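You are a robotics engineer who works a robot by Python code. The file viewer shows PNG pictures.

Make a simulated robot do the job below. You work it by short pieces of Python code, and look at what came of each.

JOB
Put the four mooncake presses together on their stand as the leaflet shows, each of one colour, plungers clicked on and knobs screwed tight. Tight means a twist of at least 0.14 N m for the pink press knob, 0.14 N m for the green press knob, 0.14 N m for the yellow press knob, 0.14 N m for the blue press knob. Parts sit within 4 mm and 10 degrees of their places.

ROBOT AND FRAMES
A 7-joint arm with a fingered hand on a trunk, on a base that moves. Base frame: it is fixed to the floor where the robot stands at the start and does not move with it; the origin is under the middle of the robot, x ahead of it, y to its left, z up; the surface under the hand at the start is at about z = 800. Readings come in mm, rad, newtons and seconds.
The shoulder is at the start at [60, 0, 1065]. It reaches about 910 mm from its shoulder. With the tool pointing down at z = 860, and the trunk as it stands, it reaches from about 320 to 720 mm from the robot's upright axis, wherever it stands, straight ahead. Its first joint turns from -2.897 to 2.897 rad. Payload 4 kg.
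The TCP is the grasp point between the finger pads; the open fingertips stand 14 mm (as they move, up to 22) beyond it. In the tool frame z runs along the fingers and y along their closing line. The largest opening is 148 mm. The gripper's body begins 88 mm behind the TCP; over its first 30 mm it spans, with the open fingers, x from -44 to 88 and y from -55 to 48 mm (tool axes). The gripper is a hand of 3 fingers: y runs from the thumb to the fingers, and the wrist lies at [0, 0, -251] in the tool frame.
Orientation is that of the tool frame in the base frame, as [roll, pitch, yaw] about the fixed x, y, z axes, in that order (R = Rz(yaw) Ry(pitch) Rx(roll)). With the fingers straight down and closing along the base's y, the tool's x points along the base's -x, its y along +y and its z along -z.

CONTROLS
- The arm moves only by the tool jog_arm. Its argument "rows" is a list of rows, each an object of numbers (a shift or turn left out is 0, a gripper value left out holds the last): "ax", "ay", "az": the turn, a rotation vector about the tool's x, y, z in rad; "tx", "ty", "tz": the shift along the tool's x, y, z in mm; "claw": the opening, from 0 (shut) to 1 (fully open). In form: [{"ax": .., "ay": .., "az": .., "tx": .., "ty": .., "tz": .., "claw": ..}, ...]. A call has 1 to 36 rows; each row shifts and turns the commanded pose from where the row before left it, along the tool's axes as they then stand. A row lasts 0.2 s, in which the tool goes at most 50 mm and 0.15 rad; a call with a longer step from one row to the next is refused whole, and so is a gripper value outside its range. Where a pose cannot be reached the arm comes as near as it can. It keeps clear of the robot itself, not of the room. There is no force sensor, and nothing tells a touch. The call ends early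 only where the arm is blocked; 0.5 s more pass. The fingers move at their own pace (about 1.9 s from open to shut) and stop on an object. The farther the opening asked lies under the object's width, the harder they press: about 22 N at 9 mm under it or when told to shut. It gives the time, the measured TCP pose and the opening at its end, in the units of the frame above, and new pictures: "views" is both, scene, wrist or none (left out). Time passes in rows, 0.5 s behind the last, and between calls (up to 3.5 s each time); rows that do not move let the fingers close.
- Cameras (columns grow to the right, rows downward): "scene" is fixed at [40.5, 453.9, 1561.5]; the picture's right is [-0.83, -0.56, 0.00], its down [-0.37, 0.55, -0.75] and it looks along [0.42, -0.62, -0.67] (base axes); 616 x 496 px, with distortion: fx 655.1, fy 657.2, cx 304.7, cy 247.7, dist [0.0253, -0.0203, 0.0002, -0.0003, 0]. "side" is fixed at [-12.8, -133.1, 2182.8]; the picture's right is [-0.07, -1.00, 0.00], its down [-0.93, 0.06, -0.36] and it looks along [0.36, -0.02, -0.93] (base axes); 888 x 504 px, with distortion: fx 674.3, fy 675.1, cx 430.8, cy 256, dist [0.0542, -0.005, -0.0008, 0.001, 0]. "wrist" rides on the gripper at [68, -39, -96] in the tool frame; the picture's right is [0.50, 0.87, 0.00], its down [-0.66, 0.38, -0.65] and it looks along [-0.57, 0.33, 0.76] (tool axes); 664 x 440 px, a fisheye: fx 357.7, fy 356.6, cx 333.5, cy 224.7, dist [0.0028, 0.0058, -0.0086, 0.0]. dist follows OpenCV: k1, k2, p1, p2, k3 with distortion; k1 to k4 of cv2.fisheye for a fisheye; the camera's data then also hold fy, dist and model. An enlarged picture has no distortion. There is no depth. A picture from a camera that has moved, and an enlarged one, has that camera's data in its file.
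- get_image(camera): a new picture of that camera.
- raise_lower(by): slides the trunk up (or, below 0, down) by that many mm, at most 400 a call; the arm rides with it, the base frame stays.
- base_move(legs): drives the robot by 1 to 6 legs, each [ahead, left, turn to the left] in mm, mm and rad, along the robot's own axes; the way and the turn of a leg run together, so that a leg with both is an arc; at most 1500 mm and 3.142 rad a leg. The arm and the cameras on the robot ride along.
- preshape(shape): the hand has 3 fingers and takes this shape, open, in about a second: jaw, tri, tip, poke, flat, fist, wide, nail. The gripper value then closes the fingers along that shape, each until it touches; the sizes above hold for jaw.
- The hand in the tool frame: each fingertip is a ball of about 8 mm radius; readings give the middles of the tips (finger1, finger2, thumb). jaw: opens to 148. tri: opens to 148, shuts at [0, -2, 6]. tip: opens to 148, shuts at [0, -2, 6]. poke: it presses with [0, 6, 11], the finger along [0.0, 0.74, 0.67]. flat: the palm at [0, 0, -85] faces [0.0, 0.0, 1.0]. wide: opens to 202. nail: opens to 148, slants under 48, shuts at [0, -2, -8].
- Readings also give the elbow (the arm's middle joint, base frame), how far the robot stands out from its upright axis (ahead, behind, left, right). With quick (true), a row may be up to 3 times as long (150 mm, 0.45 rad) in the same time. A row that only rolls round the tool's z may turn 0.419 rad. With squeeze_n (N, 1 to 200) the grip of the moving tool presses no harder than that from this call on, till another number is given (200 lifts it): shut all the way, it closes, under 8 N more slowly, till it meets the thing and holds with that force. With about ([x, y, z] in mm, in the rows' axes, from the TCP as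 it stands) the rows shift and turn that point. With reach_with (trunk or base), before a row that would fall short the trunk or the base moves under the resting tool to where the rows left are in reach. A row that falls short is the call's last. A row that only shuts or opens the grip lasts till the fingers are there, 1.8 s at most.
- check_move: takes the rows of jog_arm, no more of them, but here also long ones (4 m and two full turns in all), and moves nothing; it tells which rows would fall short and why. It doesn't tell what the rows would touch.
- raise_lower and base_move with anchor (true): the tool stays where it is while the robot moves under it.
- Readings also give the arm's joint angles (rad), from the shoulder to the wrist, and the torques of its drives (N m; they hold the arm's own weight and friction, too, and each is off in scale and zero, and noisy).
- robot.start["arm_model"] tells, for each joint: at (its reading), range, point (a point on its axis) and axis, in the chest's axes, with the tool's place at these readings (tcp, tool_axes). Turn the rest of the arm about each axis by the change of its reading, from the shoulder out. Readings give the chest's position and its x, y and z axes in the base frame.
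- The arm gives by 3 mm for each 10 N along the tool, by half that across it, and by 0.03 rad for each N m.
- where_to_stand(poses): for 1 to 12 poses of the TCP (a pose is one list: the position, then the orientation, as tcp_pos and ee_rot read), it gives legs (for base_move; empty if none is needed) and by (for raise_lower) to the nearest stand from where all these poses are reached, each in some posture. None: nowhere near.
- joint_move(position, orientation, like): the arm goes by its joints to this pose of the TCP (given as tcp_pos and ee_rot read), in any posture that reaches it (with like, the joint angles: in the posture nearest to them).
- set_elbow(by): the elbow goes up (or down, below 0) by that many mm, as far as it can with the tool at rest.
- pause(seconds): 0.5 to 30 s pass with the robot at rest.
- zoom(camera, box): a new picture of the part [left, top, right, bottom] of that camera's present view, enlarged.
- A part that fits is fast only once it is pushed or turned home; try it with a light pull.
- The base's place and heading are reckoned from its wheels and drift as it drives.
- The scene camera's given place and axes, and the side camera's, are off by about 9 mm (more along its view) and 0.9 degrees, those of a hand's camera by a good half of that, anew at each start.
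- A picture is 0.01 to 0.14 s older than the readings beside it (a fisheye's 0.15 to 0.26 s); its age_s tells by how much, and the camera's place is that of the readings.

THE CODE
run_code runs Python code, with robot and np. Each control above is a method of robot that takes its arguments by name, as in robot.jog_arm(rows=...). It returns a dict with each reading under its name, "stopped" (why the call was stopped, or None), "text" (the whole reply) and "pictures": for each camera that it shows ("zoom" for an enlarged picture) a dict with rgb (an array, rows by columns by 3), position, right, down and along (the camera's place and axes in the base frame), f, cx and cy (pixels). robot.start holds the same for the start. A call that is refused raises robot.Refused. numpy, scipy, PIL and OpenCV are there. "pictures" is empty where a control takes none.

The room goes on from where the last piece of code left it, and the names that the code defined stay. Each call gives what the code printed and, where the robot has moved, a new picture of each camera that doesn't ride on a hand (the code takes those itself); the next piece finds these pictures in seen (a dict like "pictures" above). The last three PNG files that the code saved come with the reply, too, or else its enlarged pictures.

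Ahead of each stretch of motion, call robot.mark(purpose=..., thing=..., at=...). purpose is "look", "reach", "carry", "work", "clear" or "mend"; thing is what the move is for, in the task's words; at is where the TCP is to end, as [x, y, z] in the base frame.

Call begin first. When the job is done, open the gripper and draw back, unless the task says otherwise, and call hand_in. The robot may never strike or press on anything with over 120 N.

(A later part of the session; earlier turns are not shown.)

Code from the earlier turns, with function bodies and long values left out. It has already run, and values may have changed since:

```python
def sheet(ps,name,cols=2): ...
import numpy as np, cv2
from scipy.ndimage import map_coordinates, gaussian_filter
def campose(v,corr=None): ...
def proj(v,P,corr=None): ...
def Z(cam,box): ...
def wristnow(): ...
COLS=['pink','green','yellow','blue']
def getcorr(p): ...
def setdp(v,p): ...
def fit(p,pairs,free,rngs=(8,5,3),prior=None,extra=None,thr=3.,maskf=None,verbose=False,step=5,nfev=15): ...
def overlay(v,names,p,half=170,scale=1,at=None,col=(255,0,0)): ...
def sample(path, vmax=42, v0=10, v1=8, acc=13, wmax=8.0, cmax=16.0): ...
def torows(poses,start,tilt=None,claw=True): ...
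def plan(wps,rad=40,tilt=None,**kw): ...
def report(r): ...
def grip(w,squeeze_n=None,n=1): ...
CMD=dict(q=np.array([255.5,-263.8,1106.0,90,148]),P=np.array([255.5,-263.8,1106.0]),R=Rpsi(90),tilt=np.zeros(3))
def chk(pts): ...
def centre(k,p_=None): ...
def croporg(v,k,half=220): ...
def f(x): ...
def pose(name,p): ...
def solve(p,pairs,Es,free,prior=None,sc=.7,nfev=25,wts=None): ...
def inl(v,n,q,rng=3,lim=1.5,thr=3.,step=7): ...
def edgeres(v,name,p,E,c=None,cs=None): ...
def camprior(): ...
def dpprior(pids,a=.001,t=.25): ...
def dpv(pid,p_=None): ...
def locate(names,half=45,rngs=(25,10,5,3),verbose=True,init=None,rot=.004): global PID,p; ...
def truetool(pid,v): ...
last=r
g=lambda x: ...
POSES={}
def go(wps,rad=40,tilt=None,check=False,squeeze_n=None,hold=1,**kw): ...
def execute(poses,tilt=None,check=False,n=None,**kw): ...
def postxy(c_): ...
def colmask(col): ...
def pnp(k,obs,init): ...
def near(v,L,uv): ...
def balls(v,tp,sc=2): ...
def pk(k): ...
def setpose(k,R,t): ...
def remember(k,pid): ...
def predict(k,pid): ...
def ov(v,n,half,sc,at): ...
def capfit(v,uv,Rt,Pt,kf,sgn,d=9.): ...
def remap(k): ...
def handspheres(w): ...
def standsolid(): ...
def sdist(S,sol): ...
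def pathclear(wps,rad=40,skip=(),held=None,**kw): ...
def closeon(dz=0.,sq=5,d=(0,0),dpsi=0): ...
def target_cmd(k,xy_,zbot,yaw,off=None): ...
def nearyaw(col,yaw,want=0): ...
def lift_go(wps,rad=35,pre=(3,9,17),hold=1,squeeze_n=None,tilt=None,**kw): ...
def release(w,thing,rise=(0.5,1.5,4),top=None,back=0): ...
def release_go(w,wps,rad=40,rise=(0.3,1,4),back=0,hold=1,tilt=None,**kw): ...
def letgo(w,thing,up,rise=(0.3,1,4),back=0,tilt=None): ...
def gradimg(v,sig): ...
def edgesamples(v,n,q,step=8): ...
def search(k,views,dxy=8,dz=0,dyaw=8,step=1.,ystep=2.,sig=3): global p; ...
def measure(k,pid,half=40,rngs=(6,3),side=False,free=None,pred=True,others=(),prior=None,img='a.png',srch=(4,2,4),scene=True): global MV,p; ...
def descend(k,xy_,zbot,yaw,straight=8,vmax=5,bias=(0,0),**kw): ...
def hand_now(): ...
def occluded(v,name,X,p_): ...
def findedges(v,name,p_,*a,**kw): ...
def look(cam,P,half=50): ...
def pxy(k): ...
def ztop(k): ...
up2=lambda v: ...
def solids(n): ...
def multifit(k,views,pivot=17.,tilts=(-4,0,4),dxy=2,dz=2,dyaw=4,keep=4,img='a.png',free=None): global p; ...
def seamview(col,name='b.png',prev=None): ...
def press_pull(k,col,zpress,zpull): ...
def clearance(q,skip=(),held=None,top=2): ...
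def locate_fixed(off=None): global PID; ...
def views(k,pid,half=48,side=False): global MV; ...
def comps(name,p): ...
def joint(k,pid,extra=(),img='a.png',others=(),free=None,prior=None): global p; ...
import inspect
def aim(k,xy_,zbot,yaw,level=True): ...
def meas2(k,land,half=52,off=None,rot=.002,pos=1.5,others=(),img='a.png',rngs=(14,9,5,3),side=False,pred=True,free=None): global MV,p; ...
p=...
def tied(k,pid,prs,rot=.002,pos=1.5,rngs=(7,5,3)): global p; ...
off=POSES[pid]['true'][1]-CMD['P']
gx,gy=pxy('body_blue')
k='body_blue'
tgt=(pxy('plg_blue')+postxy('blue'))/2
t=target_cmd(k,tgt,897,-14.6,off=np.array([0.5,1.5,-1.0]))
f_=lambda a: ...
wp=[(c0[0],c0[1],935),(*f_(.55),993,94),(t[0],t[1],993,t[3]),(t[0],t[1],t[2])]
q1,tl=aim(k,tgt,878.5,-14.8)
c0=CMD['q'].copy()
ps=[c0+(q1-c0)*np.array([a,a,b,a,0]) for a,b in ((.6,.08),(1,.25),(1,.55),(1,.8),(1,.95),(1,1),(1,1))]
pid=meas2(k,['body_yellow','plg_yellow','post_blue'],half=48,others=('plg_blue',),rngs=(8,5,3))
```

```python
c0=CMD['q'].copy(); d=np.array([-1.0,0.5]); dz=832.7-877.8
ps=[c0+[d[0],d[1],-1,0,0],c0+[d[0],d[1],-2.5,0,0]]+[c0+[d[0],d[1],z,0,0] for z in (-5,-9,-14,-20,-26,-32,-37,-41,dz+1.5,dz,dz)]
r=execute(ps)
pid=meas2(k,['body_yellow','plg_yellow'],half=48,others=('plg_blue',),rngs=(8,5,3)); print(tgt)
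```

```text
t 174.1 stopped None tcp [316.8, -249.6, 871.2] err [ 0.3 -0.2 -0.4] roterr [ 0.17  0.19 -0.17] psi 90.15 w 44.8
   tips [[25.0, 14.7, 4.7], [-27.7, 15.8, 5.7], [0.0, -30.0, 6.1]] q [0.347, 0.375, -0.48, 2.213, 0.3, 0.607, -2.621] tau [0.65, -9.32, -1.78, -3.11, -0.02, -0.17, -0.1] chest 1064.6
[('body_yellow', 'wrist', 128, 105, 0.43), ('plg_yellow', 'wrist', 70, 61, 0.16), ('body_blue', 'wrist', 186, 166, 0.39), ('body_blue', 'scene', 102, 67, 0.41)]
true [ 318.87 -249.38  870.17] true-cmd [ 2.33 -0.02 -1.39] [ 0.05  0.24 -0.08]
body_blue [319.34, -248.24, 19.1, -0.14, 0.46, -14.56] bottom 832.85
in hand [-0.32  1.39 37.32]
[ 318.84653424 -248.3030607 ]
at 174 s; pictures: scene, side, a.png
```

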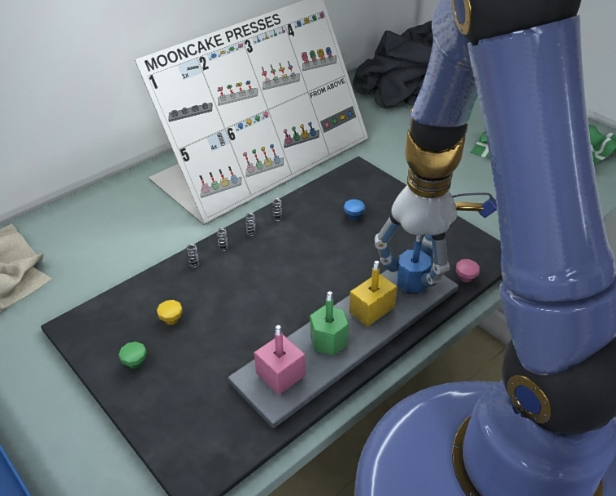

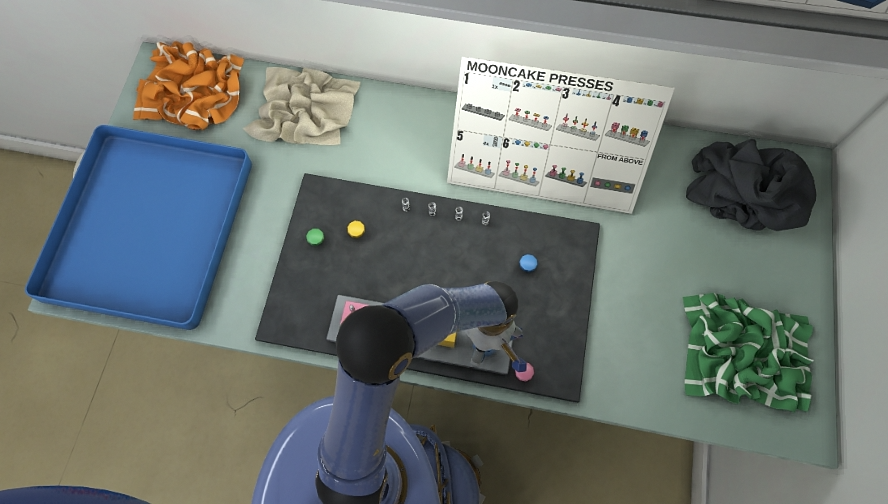

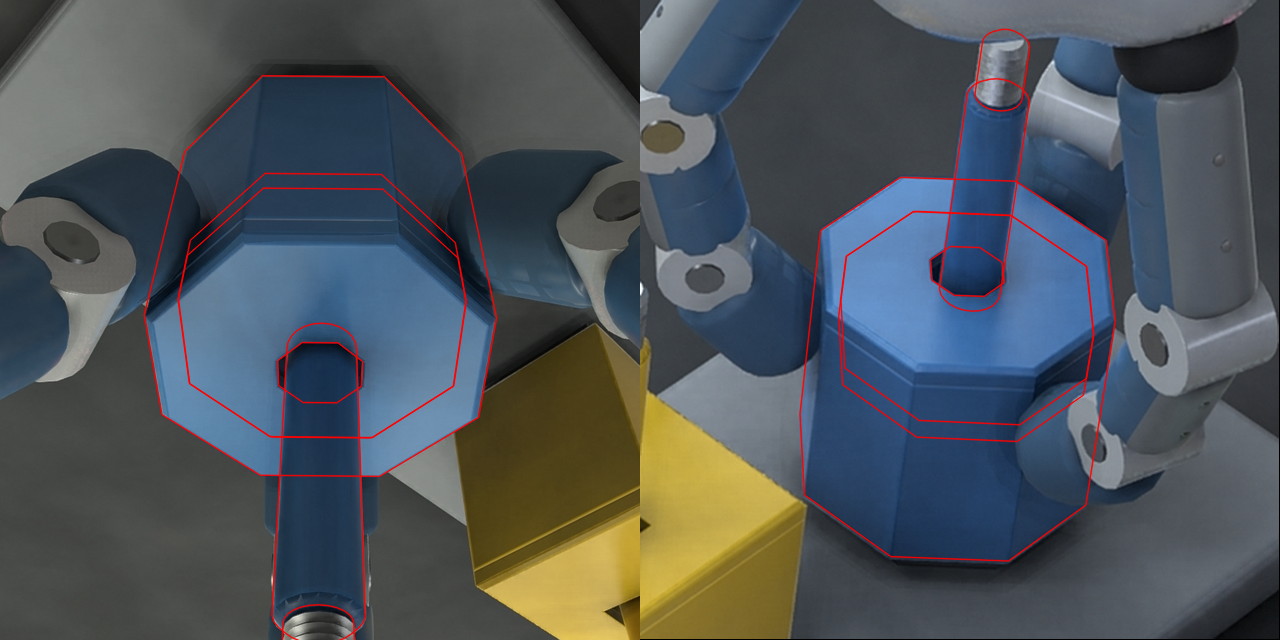

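```python
for s,x in zip(pk('body_blue'),(319.0,-248.25,18.95,0,0,-14.6)): p[s]=x
vs=[look('scene',centre('sp%d'%i),35) for i in (1,2,3,4)]
vs2=[look('side',centre('sp%d'%i),35) for i in (1,2,3,4)]
sheet([overlay(v,['sp%d'%(i+1)],p,160,1.5) for i,v in enumerate(vs)]+[overlay(v,['sp%d'%(i+1)],p,160,1.5) for i,v in enumerate(vs2)],'a.png',4)
sheet([Z('side',[445,125,545,200]),Z('side',[540,135,650,215])],'b.png',2)
sheet([Z('scene',[175,190,295,280])],'c.png',1)
```

```text
at 174 s; pictures: a.png, b.png, c.png
```

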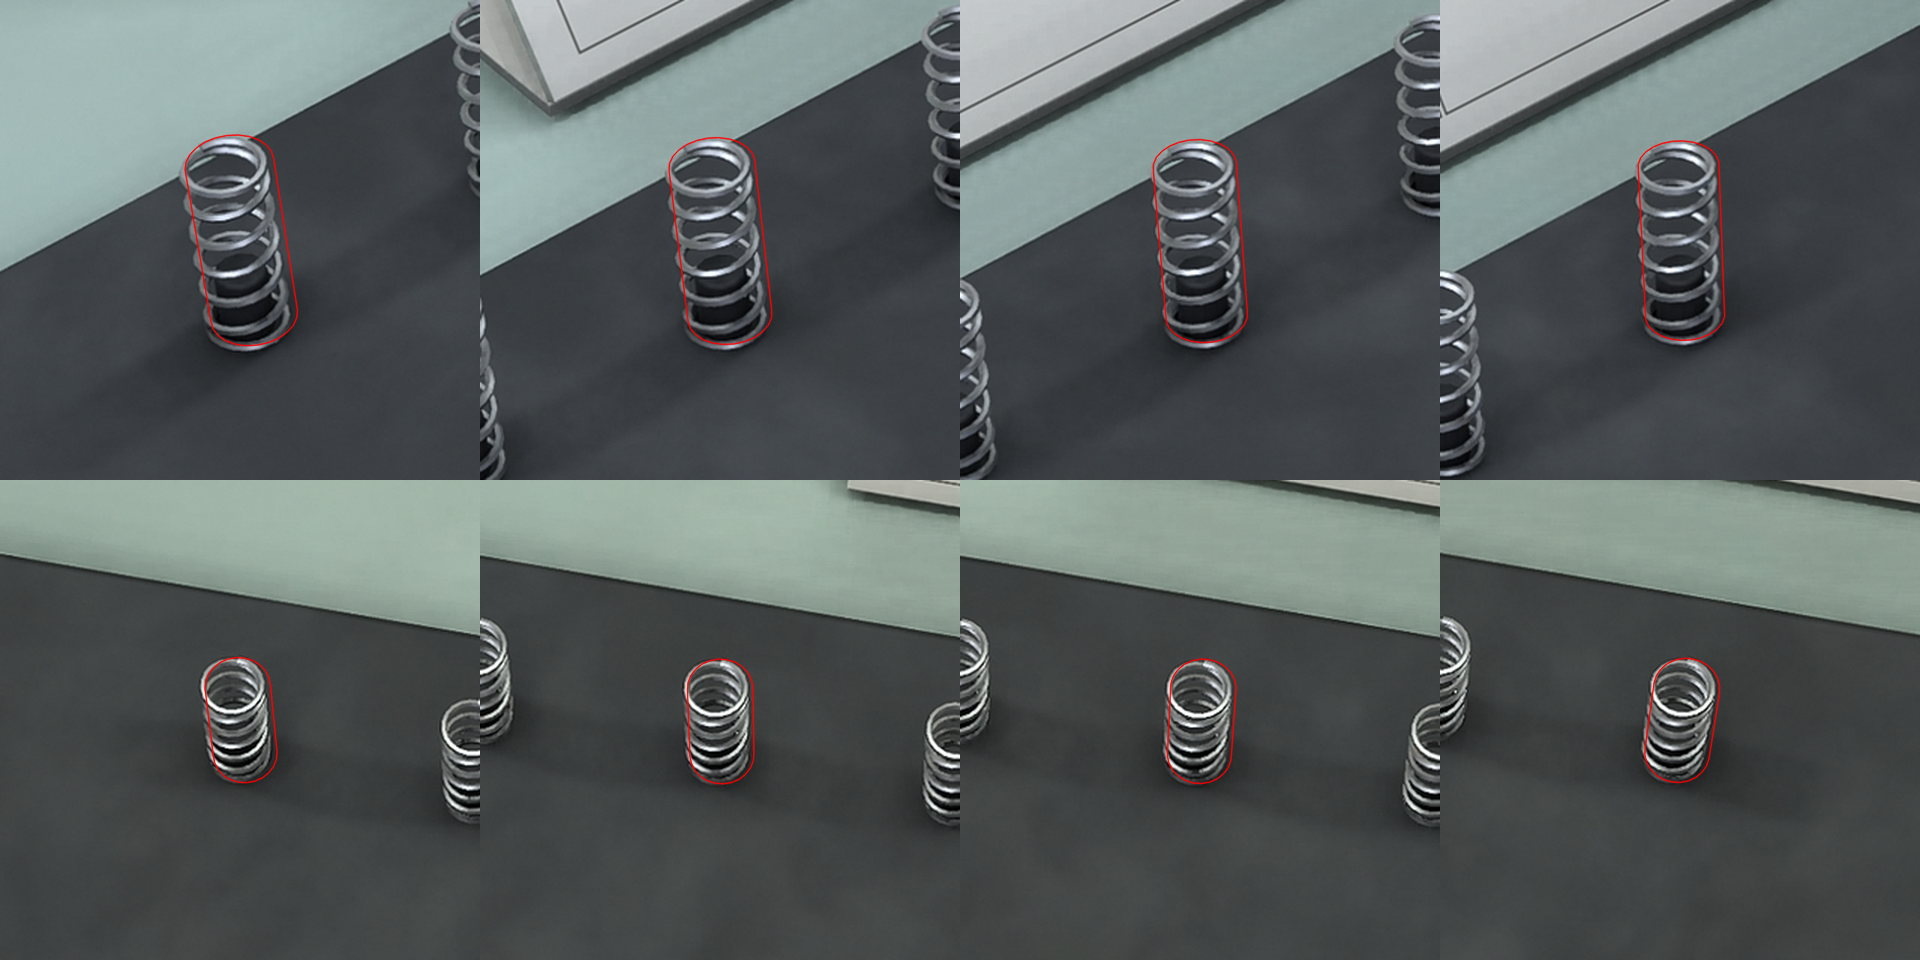

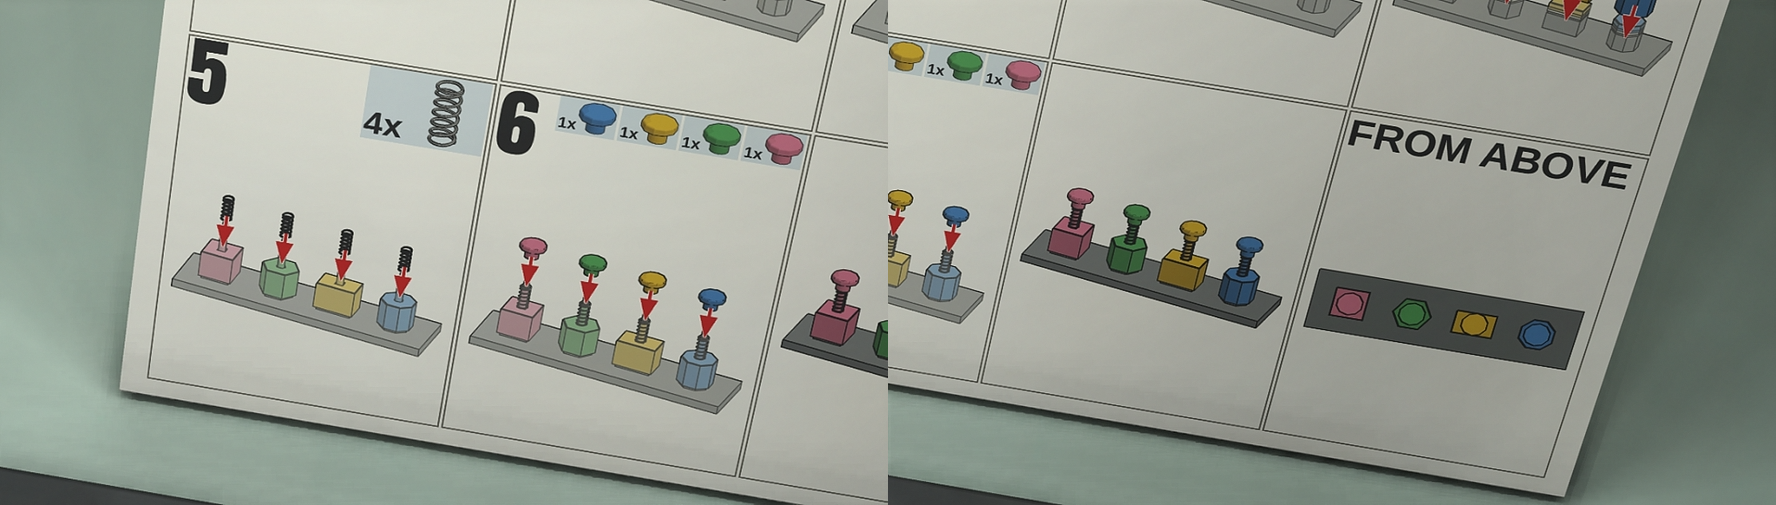

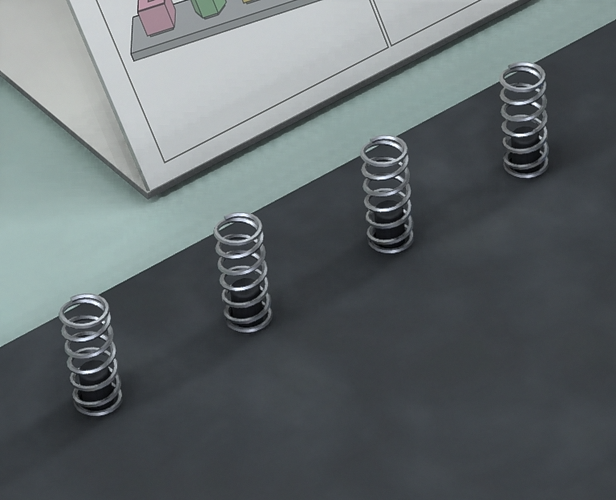

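```python
SV=[[look('scene',centre('sp%d'%i),26),look('side',centre('sp%d'%i),26)] for i in (1,2,3,4)]
def cropv(v,P,half,scale=1):
    u=proj(v,np.array(P,float),getcorr(p)); im=np.asarray(v['rgb']).astype(np.uint8)
    M=np.array([[scale,0,half*scale-u[0]*scale],[0,scale,half*scale-u[1]*scale]])
    return cv2.warpAffine(im,M,(int(2*half*scale),int(2*half*scale)),flags=cv2.INTER_CUBIC),M
sheet([cropv(SV[0][0],centre('sp1'),110,4)[0],cropv(SV[3][0],centre('sp4'),110,4)[0]],'a.png',2)
```

```text
at 174 s; pictures: a.png
```

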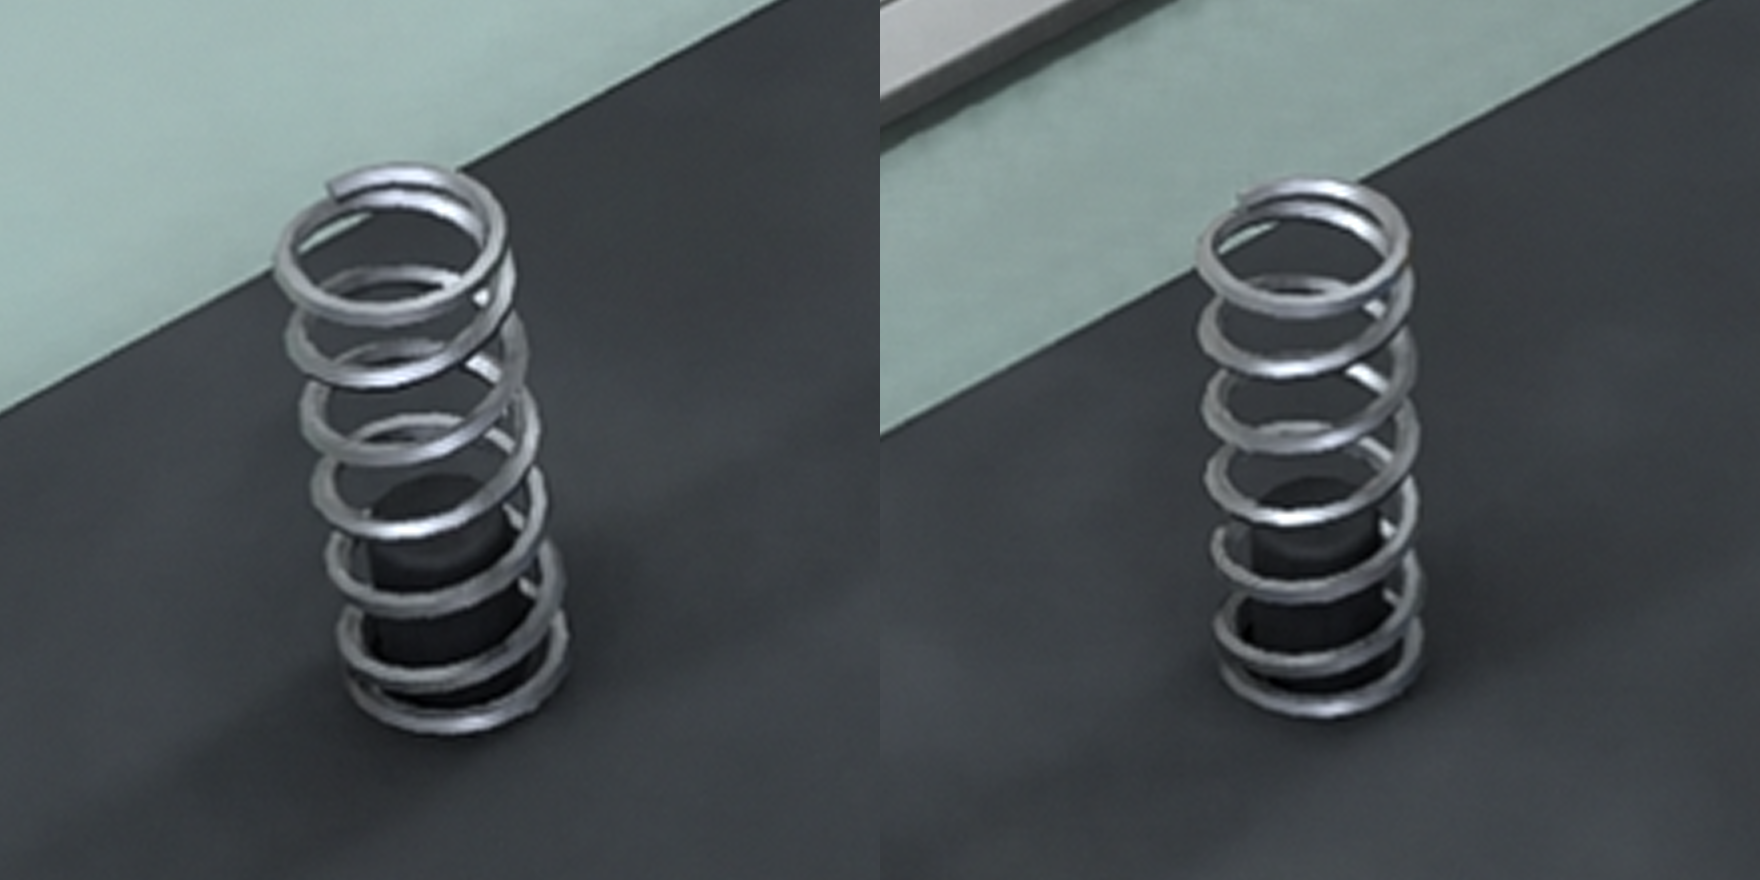

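```python
from scipy.optimize import minimize
HX=dict(R=7.1,z0=0.8,z1=37.7,e=0.8,pe=1.7)
TT=np.linspace(0,7,7*36+1)
def helix(k,q,hx=None):
    h=hx or HX; z=np.interp(TT,[0,h['e'],7-h['e'],7],[h['z0'],h['z0']+h['e']*h['pe'],h['z1']-h['e']*h['pe'],h['z1']])
    L=np.c_[h['R']*np.cos(2*np.pi*TT),h['R']*np.sin(2*np.pi*TT),z]; R,t=pose(k,q); return L@R.T+t
def greyimg(v,s):
    key='grey%g'%s
    if key not in v:
        im=np.asarray(v['rgb']).astype(float); g=im.min(-1)-0.7*(im.max(-1)-im.min(-1)); v[key]=gaussian_filter(g,s)-gaussian_filter(g,s*3+3)
    return v[key]
def hscore(v,X,s,c,m=None):
    U=proj(v,X,c); val=map_coordinates(greyimg(v,s),[U[:,1],U[:,0]],order=1,mode='nearest')
    return val.mean() if m is None else val[m].sum()/len(val)
for i,xy_ in zip((1,2,3,4),((646.9,-100.6),(632.0,-158.6),(616.7,-216.4),(601.7,-274.7))):
    p['sp%d.x'%i],p['sp%d.y'%i]=xy_; p['sp%d.yaw'%i]=-14.5
    for s in ('.dz','.rx','.ry'): p['sp%d'%i+s]=0.
c=getcorr(p); keys=['R','z0','z1','e','pe']
def unp(x):
    q=dict(p); hx=dict(zip(keys,x[:5]))
    for i in range(4): q['sp%d.x'%(i+1)]=x[5+2*i]; q['sp%d.y'%(i+1)]=x[6+2*i]; q['sp%d.yaw'%(i+1)]=x[13]
    return q,hx
x=np.r_[[HX[k_] for k_ in keys],np.concatenate([pxy('sp%d'%i) for i in (1,2,3,4)]),-14.5]
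for s in (2.5,1.5):
    def cost(x):
        q,hx=unp(x); return -sum(hscore(v,helix('sp%d'%(i+1),q,hx),s,c) for i in range(4) for v in SV[i])
    res=minimize(cost,x,method='Powell',options=dict(xtol=.02,ftol=1e-4,direc=np.diag([.1,.2,.2,.05,.2]+[.2]*8+[3]))); x=res.x; print(res.fun,x.round(2))
q,hx=unp(x)
def hov(v,k,q,half=110,scale=3,hx=None,others=()):
    im,M=cropv(v,centre(k,q),half,scale); U=proj(v,helix(k,q,hx),getcorr(q))@M[:,:2].T+M[:,2]
    cv2.polylines(im,[np.round(U*16).astype(np.int32)],False,(255,0,0),1,cv2.LINE_AA,4); return im
sheet([hov(SV[0][0],'sp1',q,hx=hx),hov(SV[3][0],'sp4',q,hx=hx),hov(SV[3][1],'sp4',q,hx=hx)],'a.png',3)
```

```text
-150.1888547944304 [ 7.0500e+00  3.7000e-01  3.8960e+01  8.8000e-01  3.2000e-01  6.4700e+02
 -1.0006e+02  6.3200e+02 -1.5823e+02  6.1702e+02 -2.1651e+02  6.0195e+02
 -2.7472e+02  3.6200e+00]
-210.4265002720601 [ 7.1900e+00  7.2000e-01  3.8740e+01  7.6000e-01 -4.9000e-01  6.4699e+02
 -1.0005e+02  6.3197e+02 -1.5822e+02  6.1695e+02 -2.1646e+02  6.0187e+02
 -2.7464e+02 -2.9700e+00]
at 174 s; pictures: a.png
```

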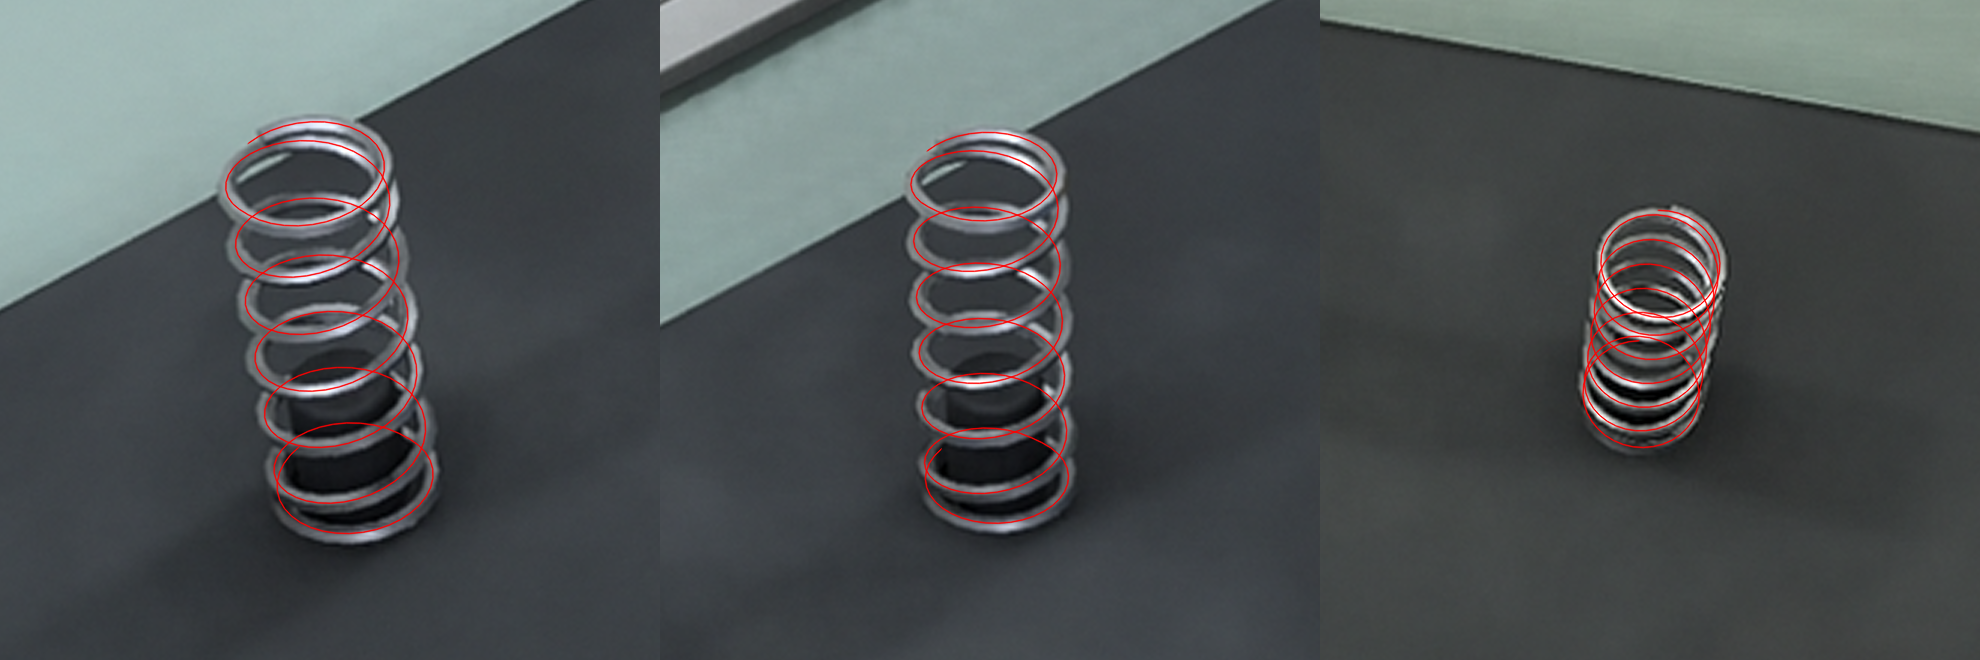

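```python
def unp(x):
    q=dict(p); hx=dict(R=7.45,z0=x[0],z1=x[1],e=x[2],pe=0.)
    for i in range(4): q['sp%d.x'%(i+1)]=x[3+2*i]; q['sp%d.y'%(i+1)]=x[4+2*i]; q['sp%d.yaw'%(i+1)]=-14.5
    return q,hx
x=np.r_[.6,38.7,.75,x[5:13]]
for s in (1.5,1.0):
    def cost(x):
        q,hx=unp(x); return -sum(hscore(v,helix('sp%d'%(i+1),q,hx),s,c) for i in range(4) for v in SV[i])
    res=minimize(cost,x,method='Powell',options=dict(xtol=.02,ftol=1e-4,direc=np.diag([.2,.2,.05]+[.2]*8))); x=res.x; print(res.fun,x.round(2).tolist())
p,HX=unp(x); p['r_sp']=8.25; p['h_sp']=39.3
sheet([hov(SV[0][0],'sp1',p),hov(SV[3][0],'sp4',p),hov(SV[3][1],'sp4',p)],'a.png',3)
for i in (1,2,3,4):
    gx,gy=pxy('sp%d'%i)
    print(i,[(psi,clearance([gx,gy,846,psi,28],skip=('sp%d'%i,),top=2)) for psi in (75.5,90,105.5)])
for col in COLS:
    x_,y_=postxy(col); print(col,[(psi,clearance([x_,y_,909,psi,28],skip=('plg_'+col,),top=2)) for psi in (75.5,90,105.5)])
```

```text
-194.90226640934242 [0.34, 38.9, 0.75, 647.13, -100.01, 632.09, -158.22, 617.06, -216.49, 601.97, -274.65]
-236.40928896856377 [0.3, 38.96, 0.72, 647.13, -100.02, 632.1, -158.23, 617.07, -216.52, 601.99, -274.67]
1 [(75.5, [(2.9, 'sp2'), (57.6, 'sp3')]), (90, [(6.2, 'sp2'), (60.1, 'sp3')]), (105.5, [(14.7, 'sp2'), (67.4, 'sp3')])]
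2 [(75.5, [(2.9, 'sp3'), (33.9, 'sp1')]), (90, [(6.2, 'sp3'), (25.2, 'sp1')]), (105.5, [(14.8, 'sp1'), (14.8, 'sp3')])]
3 [(75.5, [(2.8, 'sp4'), (33.9, 'sp2')]), (90, [(6.2, 'sp4'), (25.3, 'sp2')]), (105.5, [(14.7, 'sp4'), (14.8, 'sp2')])]
4 [(75.5, [(33.8, 'sp3'), (56.3, 'leaflet')]), (90, [(25.2, 'sp3'), (61.6, 'leaflet')]), (105.5, [(14.7, 'sp3'), (67.4, 'sp2')])]
pink [(75.5, [(17.2, 'body_pink'), (26.5, 'plg_green')]), (90, [(17.2, 'body_pink'), (29.7, 'plg_green')]), (105.5, [(17.2, 'body_pink'), (36.6, 'post_pink')])]
green [(75.5, [(17.2, 'body_green'), (26.9, 'plg_yellow')]), (90, [(17.2, 'body_green'), (30.1, 'plg_yellow')]), (105.5, [(17.2, 'body_green'), (37.3, 'body_yellow')])]
yellow [(75.5, [(17.2, 'body_yellow'), (26.7, 'plg_blue')]), (90, [(17.2, 'body_yellow'), (29.7, 'plg_blue')]), (105.5, [(17.2, 'body_yellow'), (36.3, 'post_yellow')])]
blue [(75.5, [(17.2, 'body_blue'), (37.2, 'post_blue')]), (90, [(17.2, 'body_blue'), (37.2, 'post_blue')]), (105.5, [(17.2, 'body_blue'), (37.2, 'post_blue')])]
at 174 s; pictures: a.png
```

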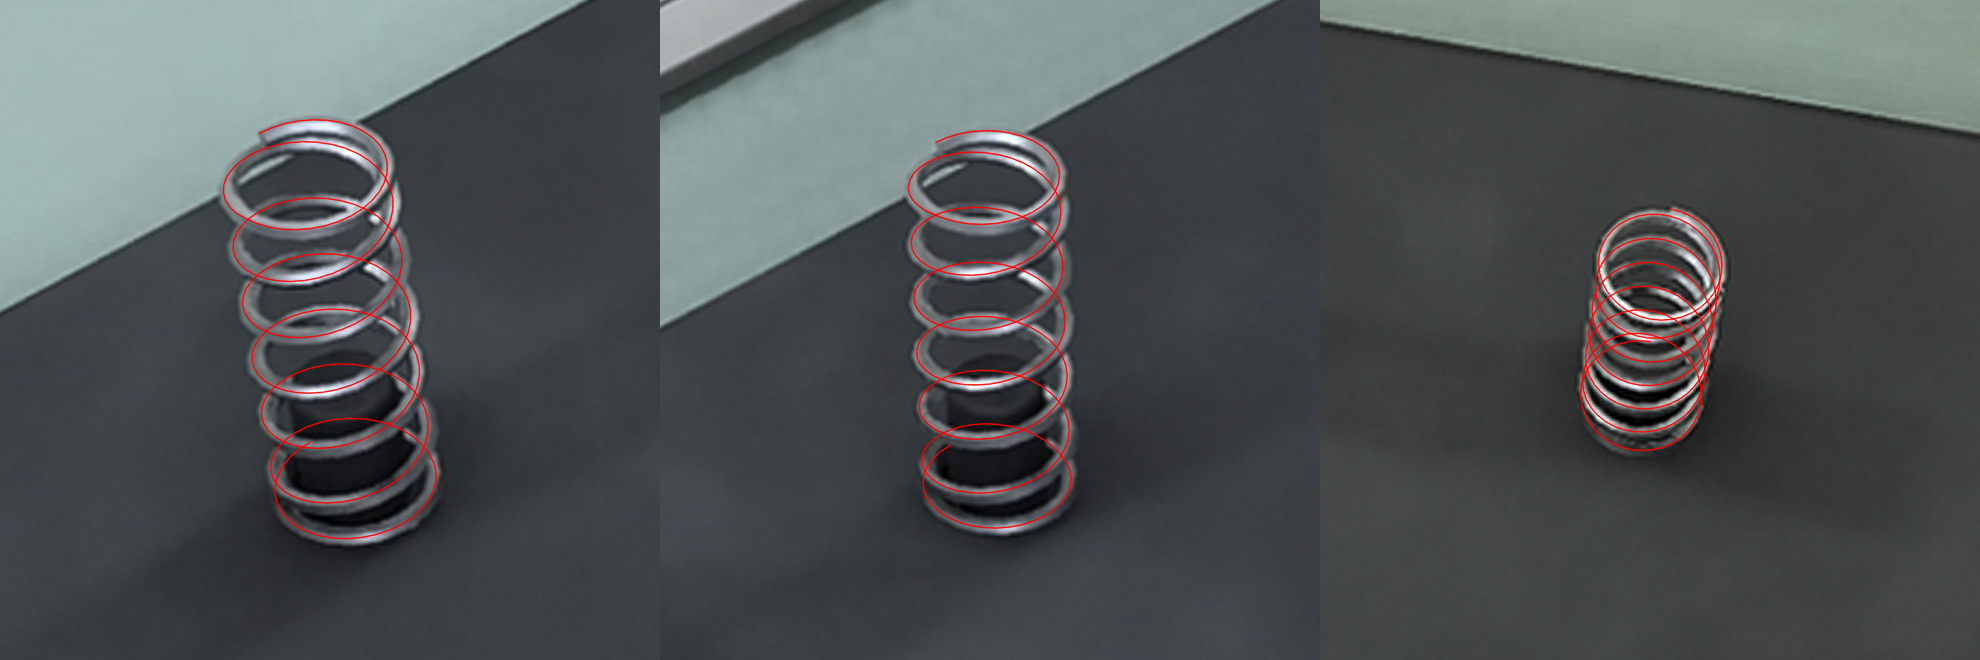

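```python
gx,gy=pxy('sp4'); c0=CMD['q'].copy(); OFF=np.array([2.2,0.8,-1.5])
r=letgo(57,'blue press body',935)
wp=[(c0[0],c0[1],964,None,54),(gx-OFF[0],gy-OFF[1],940,90,30),(gx-OFF[0],gy-OFF[1],880)]
print(pathclear(wp,28))
robot.mark(purpose='reach',thing='spring for the blue press',at=[gx,gy,846])
r=go(wp,rad=28,v0=20,tilt=(0,0,0))
sheet([wristnow()],'w.png',1)
```

```text
t 176.8 stopped None tcp [317.3, -249.9, 933.5] err [ 0.8 -0.5 -1.5] roterr [-0.11  0.08  0.06] psi 90.38 w 56.7
   tips [[30.8, 17.4, 6.5], [-31.9, 17.5, 5.6], [0.2, -36.3, 5.8]] q [0.283, 0.22, -0.538, 2.166, 0.159, 0.782, -2.498] tau [1.04, -7.38, -1.15, -4.33, 0.04, -0.07, -0.13] chest 1064.6
[(16.9, 'plg_blue', [355.0, -252.0, 959.0]), (18.7, 'sp4', [602.0, -275.0, 878.0]), (34.2, 'sp3', [602.0, -275.0, 878.0]), (43.4, 'body_blue', [319.0, -249.0, 934.0])]
t 179.4 stopped None tcp [599.6, -277.7, 880.4] err [-0.2 -2.2  0.4] roterr [ 0.03 -0.06 -0.15] psi 89.85 w 28.5
   tips [[19.1, 11.3, 5.3], [-19.1, 10.9, 5.4], [0.7, -23.3, 5.4]] q [0.286, 0.988, -0.393, 1.033, 0.356, 1.178, -2.218] tau [0.0, -16.28, -2.69, -5.02, -0.03, -0.19, -0.03] chest 1065.0
at 179 s; pictures: scene, side, w.png
```

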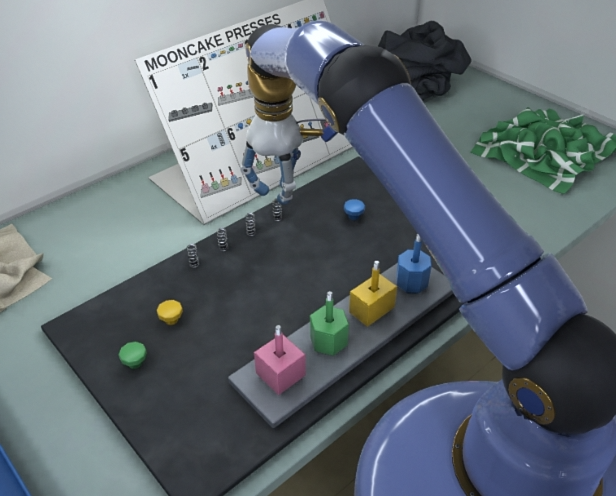

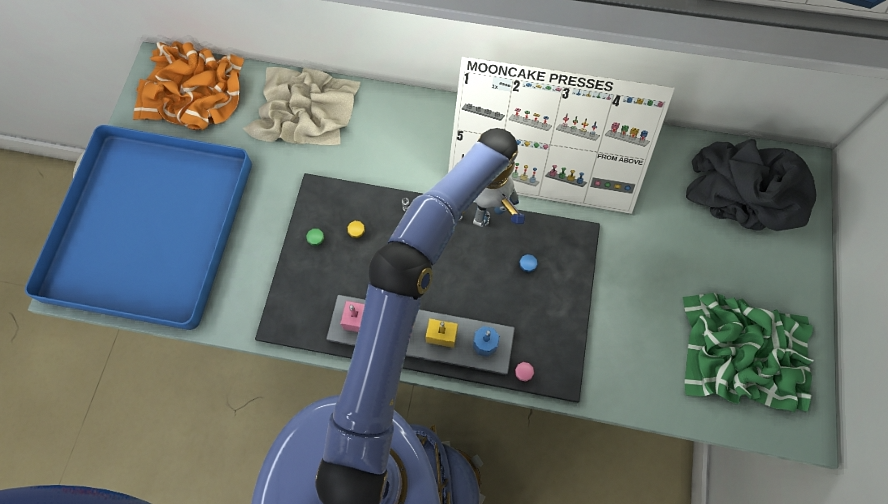

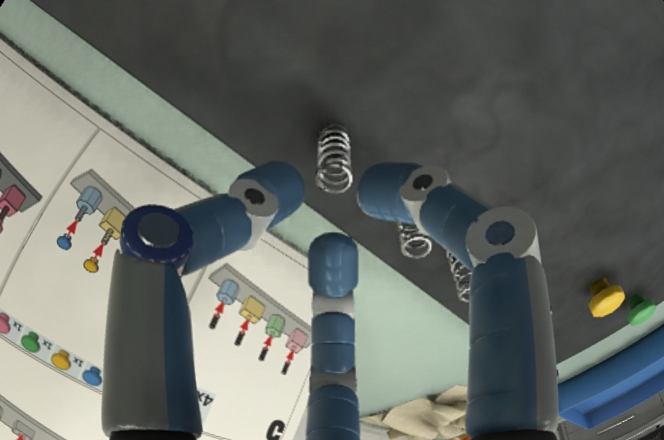

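```python
def vis(v,X,k=None,pad=0.):
    """points not hidden by the fingers"""
    S=np.array(v['hand']) if 'hand' in v else None
    if S is None: return np.ones(len(X),bool)
    return ~occluded(v,k,X,p)
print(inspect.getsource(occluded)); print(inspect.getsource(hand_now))
k='body_blue'
vs=[look('scene',centre(k),60),look('side',centre(k),60)]
q=fit(p,[(v,k) for v in vs],pk(k),rngs=(8,5,3),verbose=True)
print([round(float(q[x]),2) for x in pk(k)],'bottom',q['zmat']+q[k+'.dz'])
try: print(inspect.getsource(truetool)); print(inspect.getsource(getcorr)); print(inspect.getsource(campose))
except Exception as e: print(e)
```

```text
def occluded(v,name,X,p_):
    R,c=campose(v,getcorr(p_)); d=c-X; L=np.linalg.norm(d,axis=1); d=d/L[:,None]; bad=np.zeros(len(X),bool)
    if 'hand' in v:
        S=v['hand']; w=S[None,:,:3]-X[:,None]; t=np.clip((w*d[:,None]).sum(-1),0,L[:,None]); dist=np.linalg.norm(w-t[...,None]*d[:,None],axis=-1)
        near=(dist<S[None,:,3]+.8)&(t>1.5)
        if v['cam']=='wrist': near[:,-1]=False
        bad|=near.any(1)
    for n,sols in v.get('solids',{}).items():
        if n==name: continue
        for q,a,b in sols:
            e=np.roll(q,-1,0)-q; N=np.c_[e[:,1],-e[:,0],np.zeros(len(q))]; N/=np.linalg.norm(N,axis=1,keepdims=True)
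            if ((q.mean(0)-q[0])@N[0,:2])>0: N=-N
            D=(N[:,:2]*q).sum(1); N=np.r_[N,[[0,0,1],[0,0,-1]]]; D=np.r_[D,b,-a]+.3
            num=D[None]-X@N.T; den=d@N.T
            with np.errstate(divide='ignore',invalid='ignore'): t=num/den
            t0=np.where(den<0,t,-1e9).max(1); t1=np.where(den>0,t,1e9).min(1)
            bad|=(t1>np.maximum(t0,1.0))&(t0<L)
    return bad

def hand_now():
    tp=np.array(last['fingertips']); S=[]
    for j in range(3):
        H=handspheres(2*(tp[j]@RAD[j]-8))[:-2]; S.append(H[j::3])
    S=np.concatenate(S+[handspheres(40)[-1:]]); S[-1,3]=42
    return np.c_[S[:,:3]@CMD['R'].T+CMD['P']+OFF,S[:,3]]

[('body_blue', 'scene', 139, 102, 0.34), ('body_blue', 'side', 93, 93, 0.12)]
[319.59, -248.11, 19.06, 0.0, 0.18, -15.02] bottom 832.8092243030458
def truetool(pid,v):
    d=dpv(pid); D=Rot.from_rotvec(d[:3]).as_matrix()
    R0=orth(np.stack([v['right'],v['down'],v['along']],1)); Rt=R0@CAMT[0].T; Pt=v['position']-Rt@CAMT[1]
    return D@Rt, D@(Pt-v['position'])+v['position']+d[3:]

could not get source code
at 179 s; pictures: 871_zoom.png, 872_zoom.png
```

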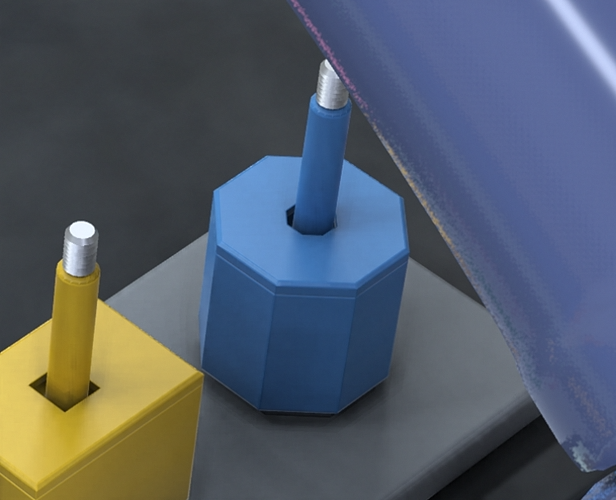

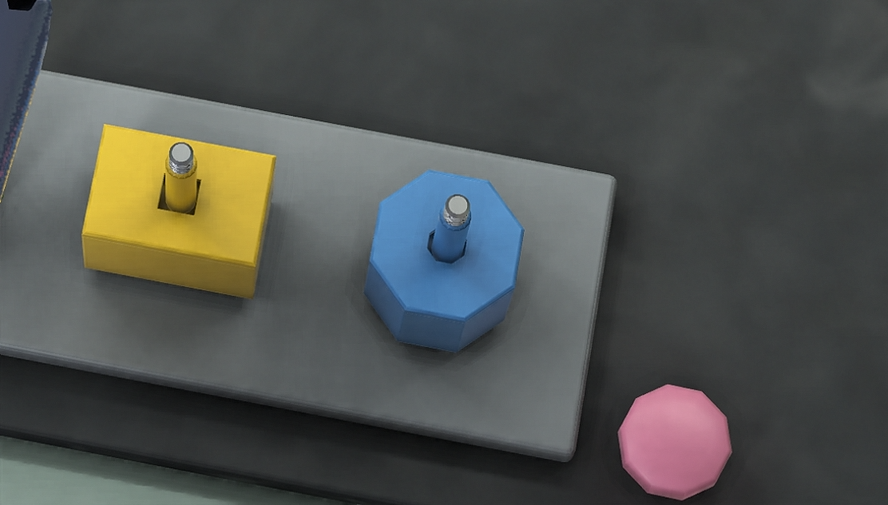

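```python
for s,x in zip(pk('body_blue'),(319.4,-248.15,18.95,0,0,-14.9)): p[s]=x
def pxmm(v,P):
    c=getcorr(p); R,cc=campose(v,c); e=R[:,0] if np.shape(R)==(3,3) else None
    d=np.array(P)-cc; e=np.cross(d,[0,0,1.]); e/=np.linalg.norm(e); return np.linalg.norm(proj(v,np.array(P)+e,c)-proj(v,np.array(P,float),c))
def sploc(k,off,land=(),half=26,others=(),img='a.png',sz=1.2):
    """hand's pose from a standing spring (and edge landmarks)"""
    global p
    pid=locate_fixed(np.array(off,float)); names=['dp%d_%d'%(pid,i) for i in range(6)]
    vs=[]
    for n in (k,)+tuple(others):
        v=look('wrist',centre(n),half); v['pid']=pid; vs.append((v,n,~occluded(v,n,helix(n,p),p),pxmm(v,centre(n))))
    x0=np.array([p[n] for n in names])
    def sc(x,s):
        q=dict(p); q.update(zip(names,x)); c=getcorr(q)
        return sum(hscore(v,helix(n,q),round(s*pm,1),c,m) for v,n,m,pm in vs)
    g=np.arange(-3,3.01,.5); best=max((sc(x0+[0,0,0,a,b,0],.5)-.15*(a*a+b*b),a,b) for a in g for b in g); x=x0+[0,0,0,best[1],best[2],0]
    for s in (.5,.3):
        res=minimize(lambda y:-sc(np.r_[0,0,0,y],s)+.3*((y[2]-x0[5])/sz)**2,x[3:],method='Powell',options=dict(xtol=.01,ftol=1e-5,direc=np.array([[.2,0,0],[0,.2,0],list(np.array(vs[0][0]['along'])*.4)]))); x=np.r_[0,0,0,res.x]
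    p.update(zip(names,x)); POSES[pid]['true']=truetool(pid,vs[0][0]); P=POSES[pid]['true'][1]
    print('score',round(-res.fun,1),'true',P.round(2),'true-cmd',(P-CMD['P']).round(2),'true-read',(P-last['tcp_pos']).round(2))
    if img: sheet([hov(v,n,p,200,1.6) for v,n,_,_ in vs],img,len(vs))
    return pid
pid=sploc('sp4',[1.5,-0.5,-1],others=('sp3',))
pid2=locate(['kn_yellow','kn_green'],half=40,init=POSES[pid]['true'][1]-np.array(last['tcp_pos']),rot=.001)
```

```text
score 1.6 true [ 601.29 -275.97  879.  ] true-cmd [ 1.5 -0.5 -1. ] true-read [ 1.69  1.73 -1.4 ]
[('kn_yellow', 'wrist', 135, 106, 0.61), ('kn_green', 'wrist', 107, 79, 0.51)]
pid 75 true [ 602.76 -274.24  879.96] true-read [ 3.16  3.46 -0.44] true-cmd [ 2.96  1.23 -0.04] rot true-cmd [ 0.15 -0.09 -0.2 ]
at 179 s; pictures: a.png
```

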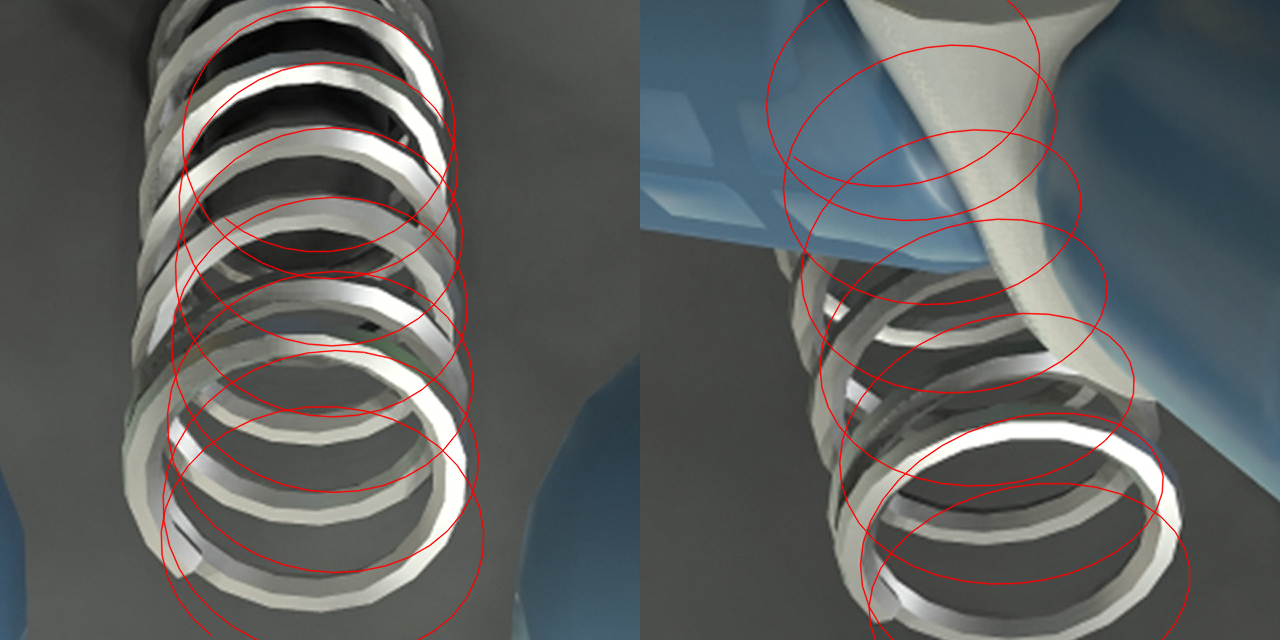

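```python
import dis
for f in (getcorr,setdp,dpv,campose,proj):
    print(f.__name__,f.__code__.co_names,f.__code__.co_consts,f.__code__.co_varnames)
c=getcorr(p); print(type(c), list(c.keys())[:10] if isinstance(c,dict) else None)
```

```text
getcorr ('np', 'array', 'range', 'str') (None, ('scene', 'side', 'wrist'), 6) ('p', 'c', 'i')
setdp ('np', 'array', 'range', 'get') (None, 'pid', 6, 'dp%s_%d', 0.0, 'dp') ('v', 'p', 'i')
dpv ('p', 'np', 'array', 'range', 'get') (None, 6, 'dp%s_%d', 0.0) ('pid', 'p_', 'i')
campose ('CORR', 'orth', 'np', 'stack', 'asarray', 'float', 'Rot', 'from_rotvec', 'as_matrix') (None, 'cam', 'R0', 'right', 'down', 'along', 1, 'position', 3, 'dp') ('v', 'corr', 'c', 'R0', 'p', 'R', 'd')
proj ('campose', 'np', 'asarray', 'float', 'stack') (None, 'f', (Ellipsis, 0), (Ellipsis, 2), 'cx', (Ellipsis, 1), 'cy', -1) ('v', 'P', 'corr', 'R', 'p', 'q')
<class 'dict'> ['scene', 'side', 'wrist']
at 179 s; pictures: none, as the robot has not moved
```

```python
def sploc(k,off,land=(),half=34,others=(),img='a.png',sz=1.2):
    """hand's pose from a standing spring"""
    global p
    pid=locate_fixed(np.array(off,float)); names=['dp%d_%d'%(pid,i) for i in range(6)]
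    vs=[]
    for n in (k,)+tuple(others):
        v=look('wrist',centre(n),half); v['pid']=pid; setdp(v,p); vs.append((v,n,~occluded(v,n,helix(n,p),p),pxmm(v,centre(n))))
    x0=np.array([p[n] for n in names]); c=getcorr(p); H={n:helix(n,p) for _,n,_,_ in vs}
    def sc(x,s):
        t=0
        for v,n,m,pm in vs: v['dp']=np.array(x); t+=hscore(v,H[n],round(s*pm,1),c,m)
        return t
    g=np.arange(-4,4.01,.5); best=max((sc(x0+[0,0,0,a,b,0],.5)-.1*(a*a+b*b),a,b) for a in g for b in g); x=x0+[0,0,0,best[1],best[2],0]
    for s in (.5,.35):
        res=minimize(lambda y:-sc(np.r_[0,0,0,y],s)+.2*((y[2]-x0[5])/sz)**2,x[3:],method='Nelder-Mead',options=dict(xatol=.02,fatol=1e-3,initial_simplex=x[3:]+np.array([[0,0,0],[.3,0,0],[0,.3,0],list(np.array(vs[0][0]['along'])*.6)]))); x=np.r_[0,0,0,res.x]
    p.update(zip(names,x)); POSES[pid]['true']=truetool(pid,vs[0][0]); P=POSES[pid]['true'][1]
    for v,*_ in vs: setdp(v,p)
    print('score',round(-res.fun,1),'true',P.round(2),'true-cmd',(P-CMD['P']).round(2),'true-read',(P-last['tcp_pos']).round(2))
    if img: sheet([hov(v,n,p,220,1.4) for v,n,_,_ in vs],img,len(vs))
    return pid
pid=sploc('sp4',[2,0.3,-0.7],others=('sp3',))
```

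```text
score 41.0 true [ 602.53 -275.61  881.19] true-cmd [ 2.73 -0.14  1.19] true-read [2.93 2.09 0.79]
at 179 s; pictures: a.png
```

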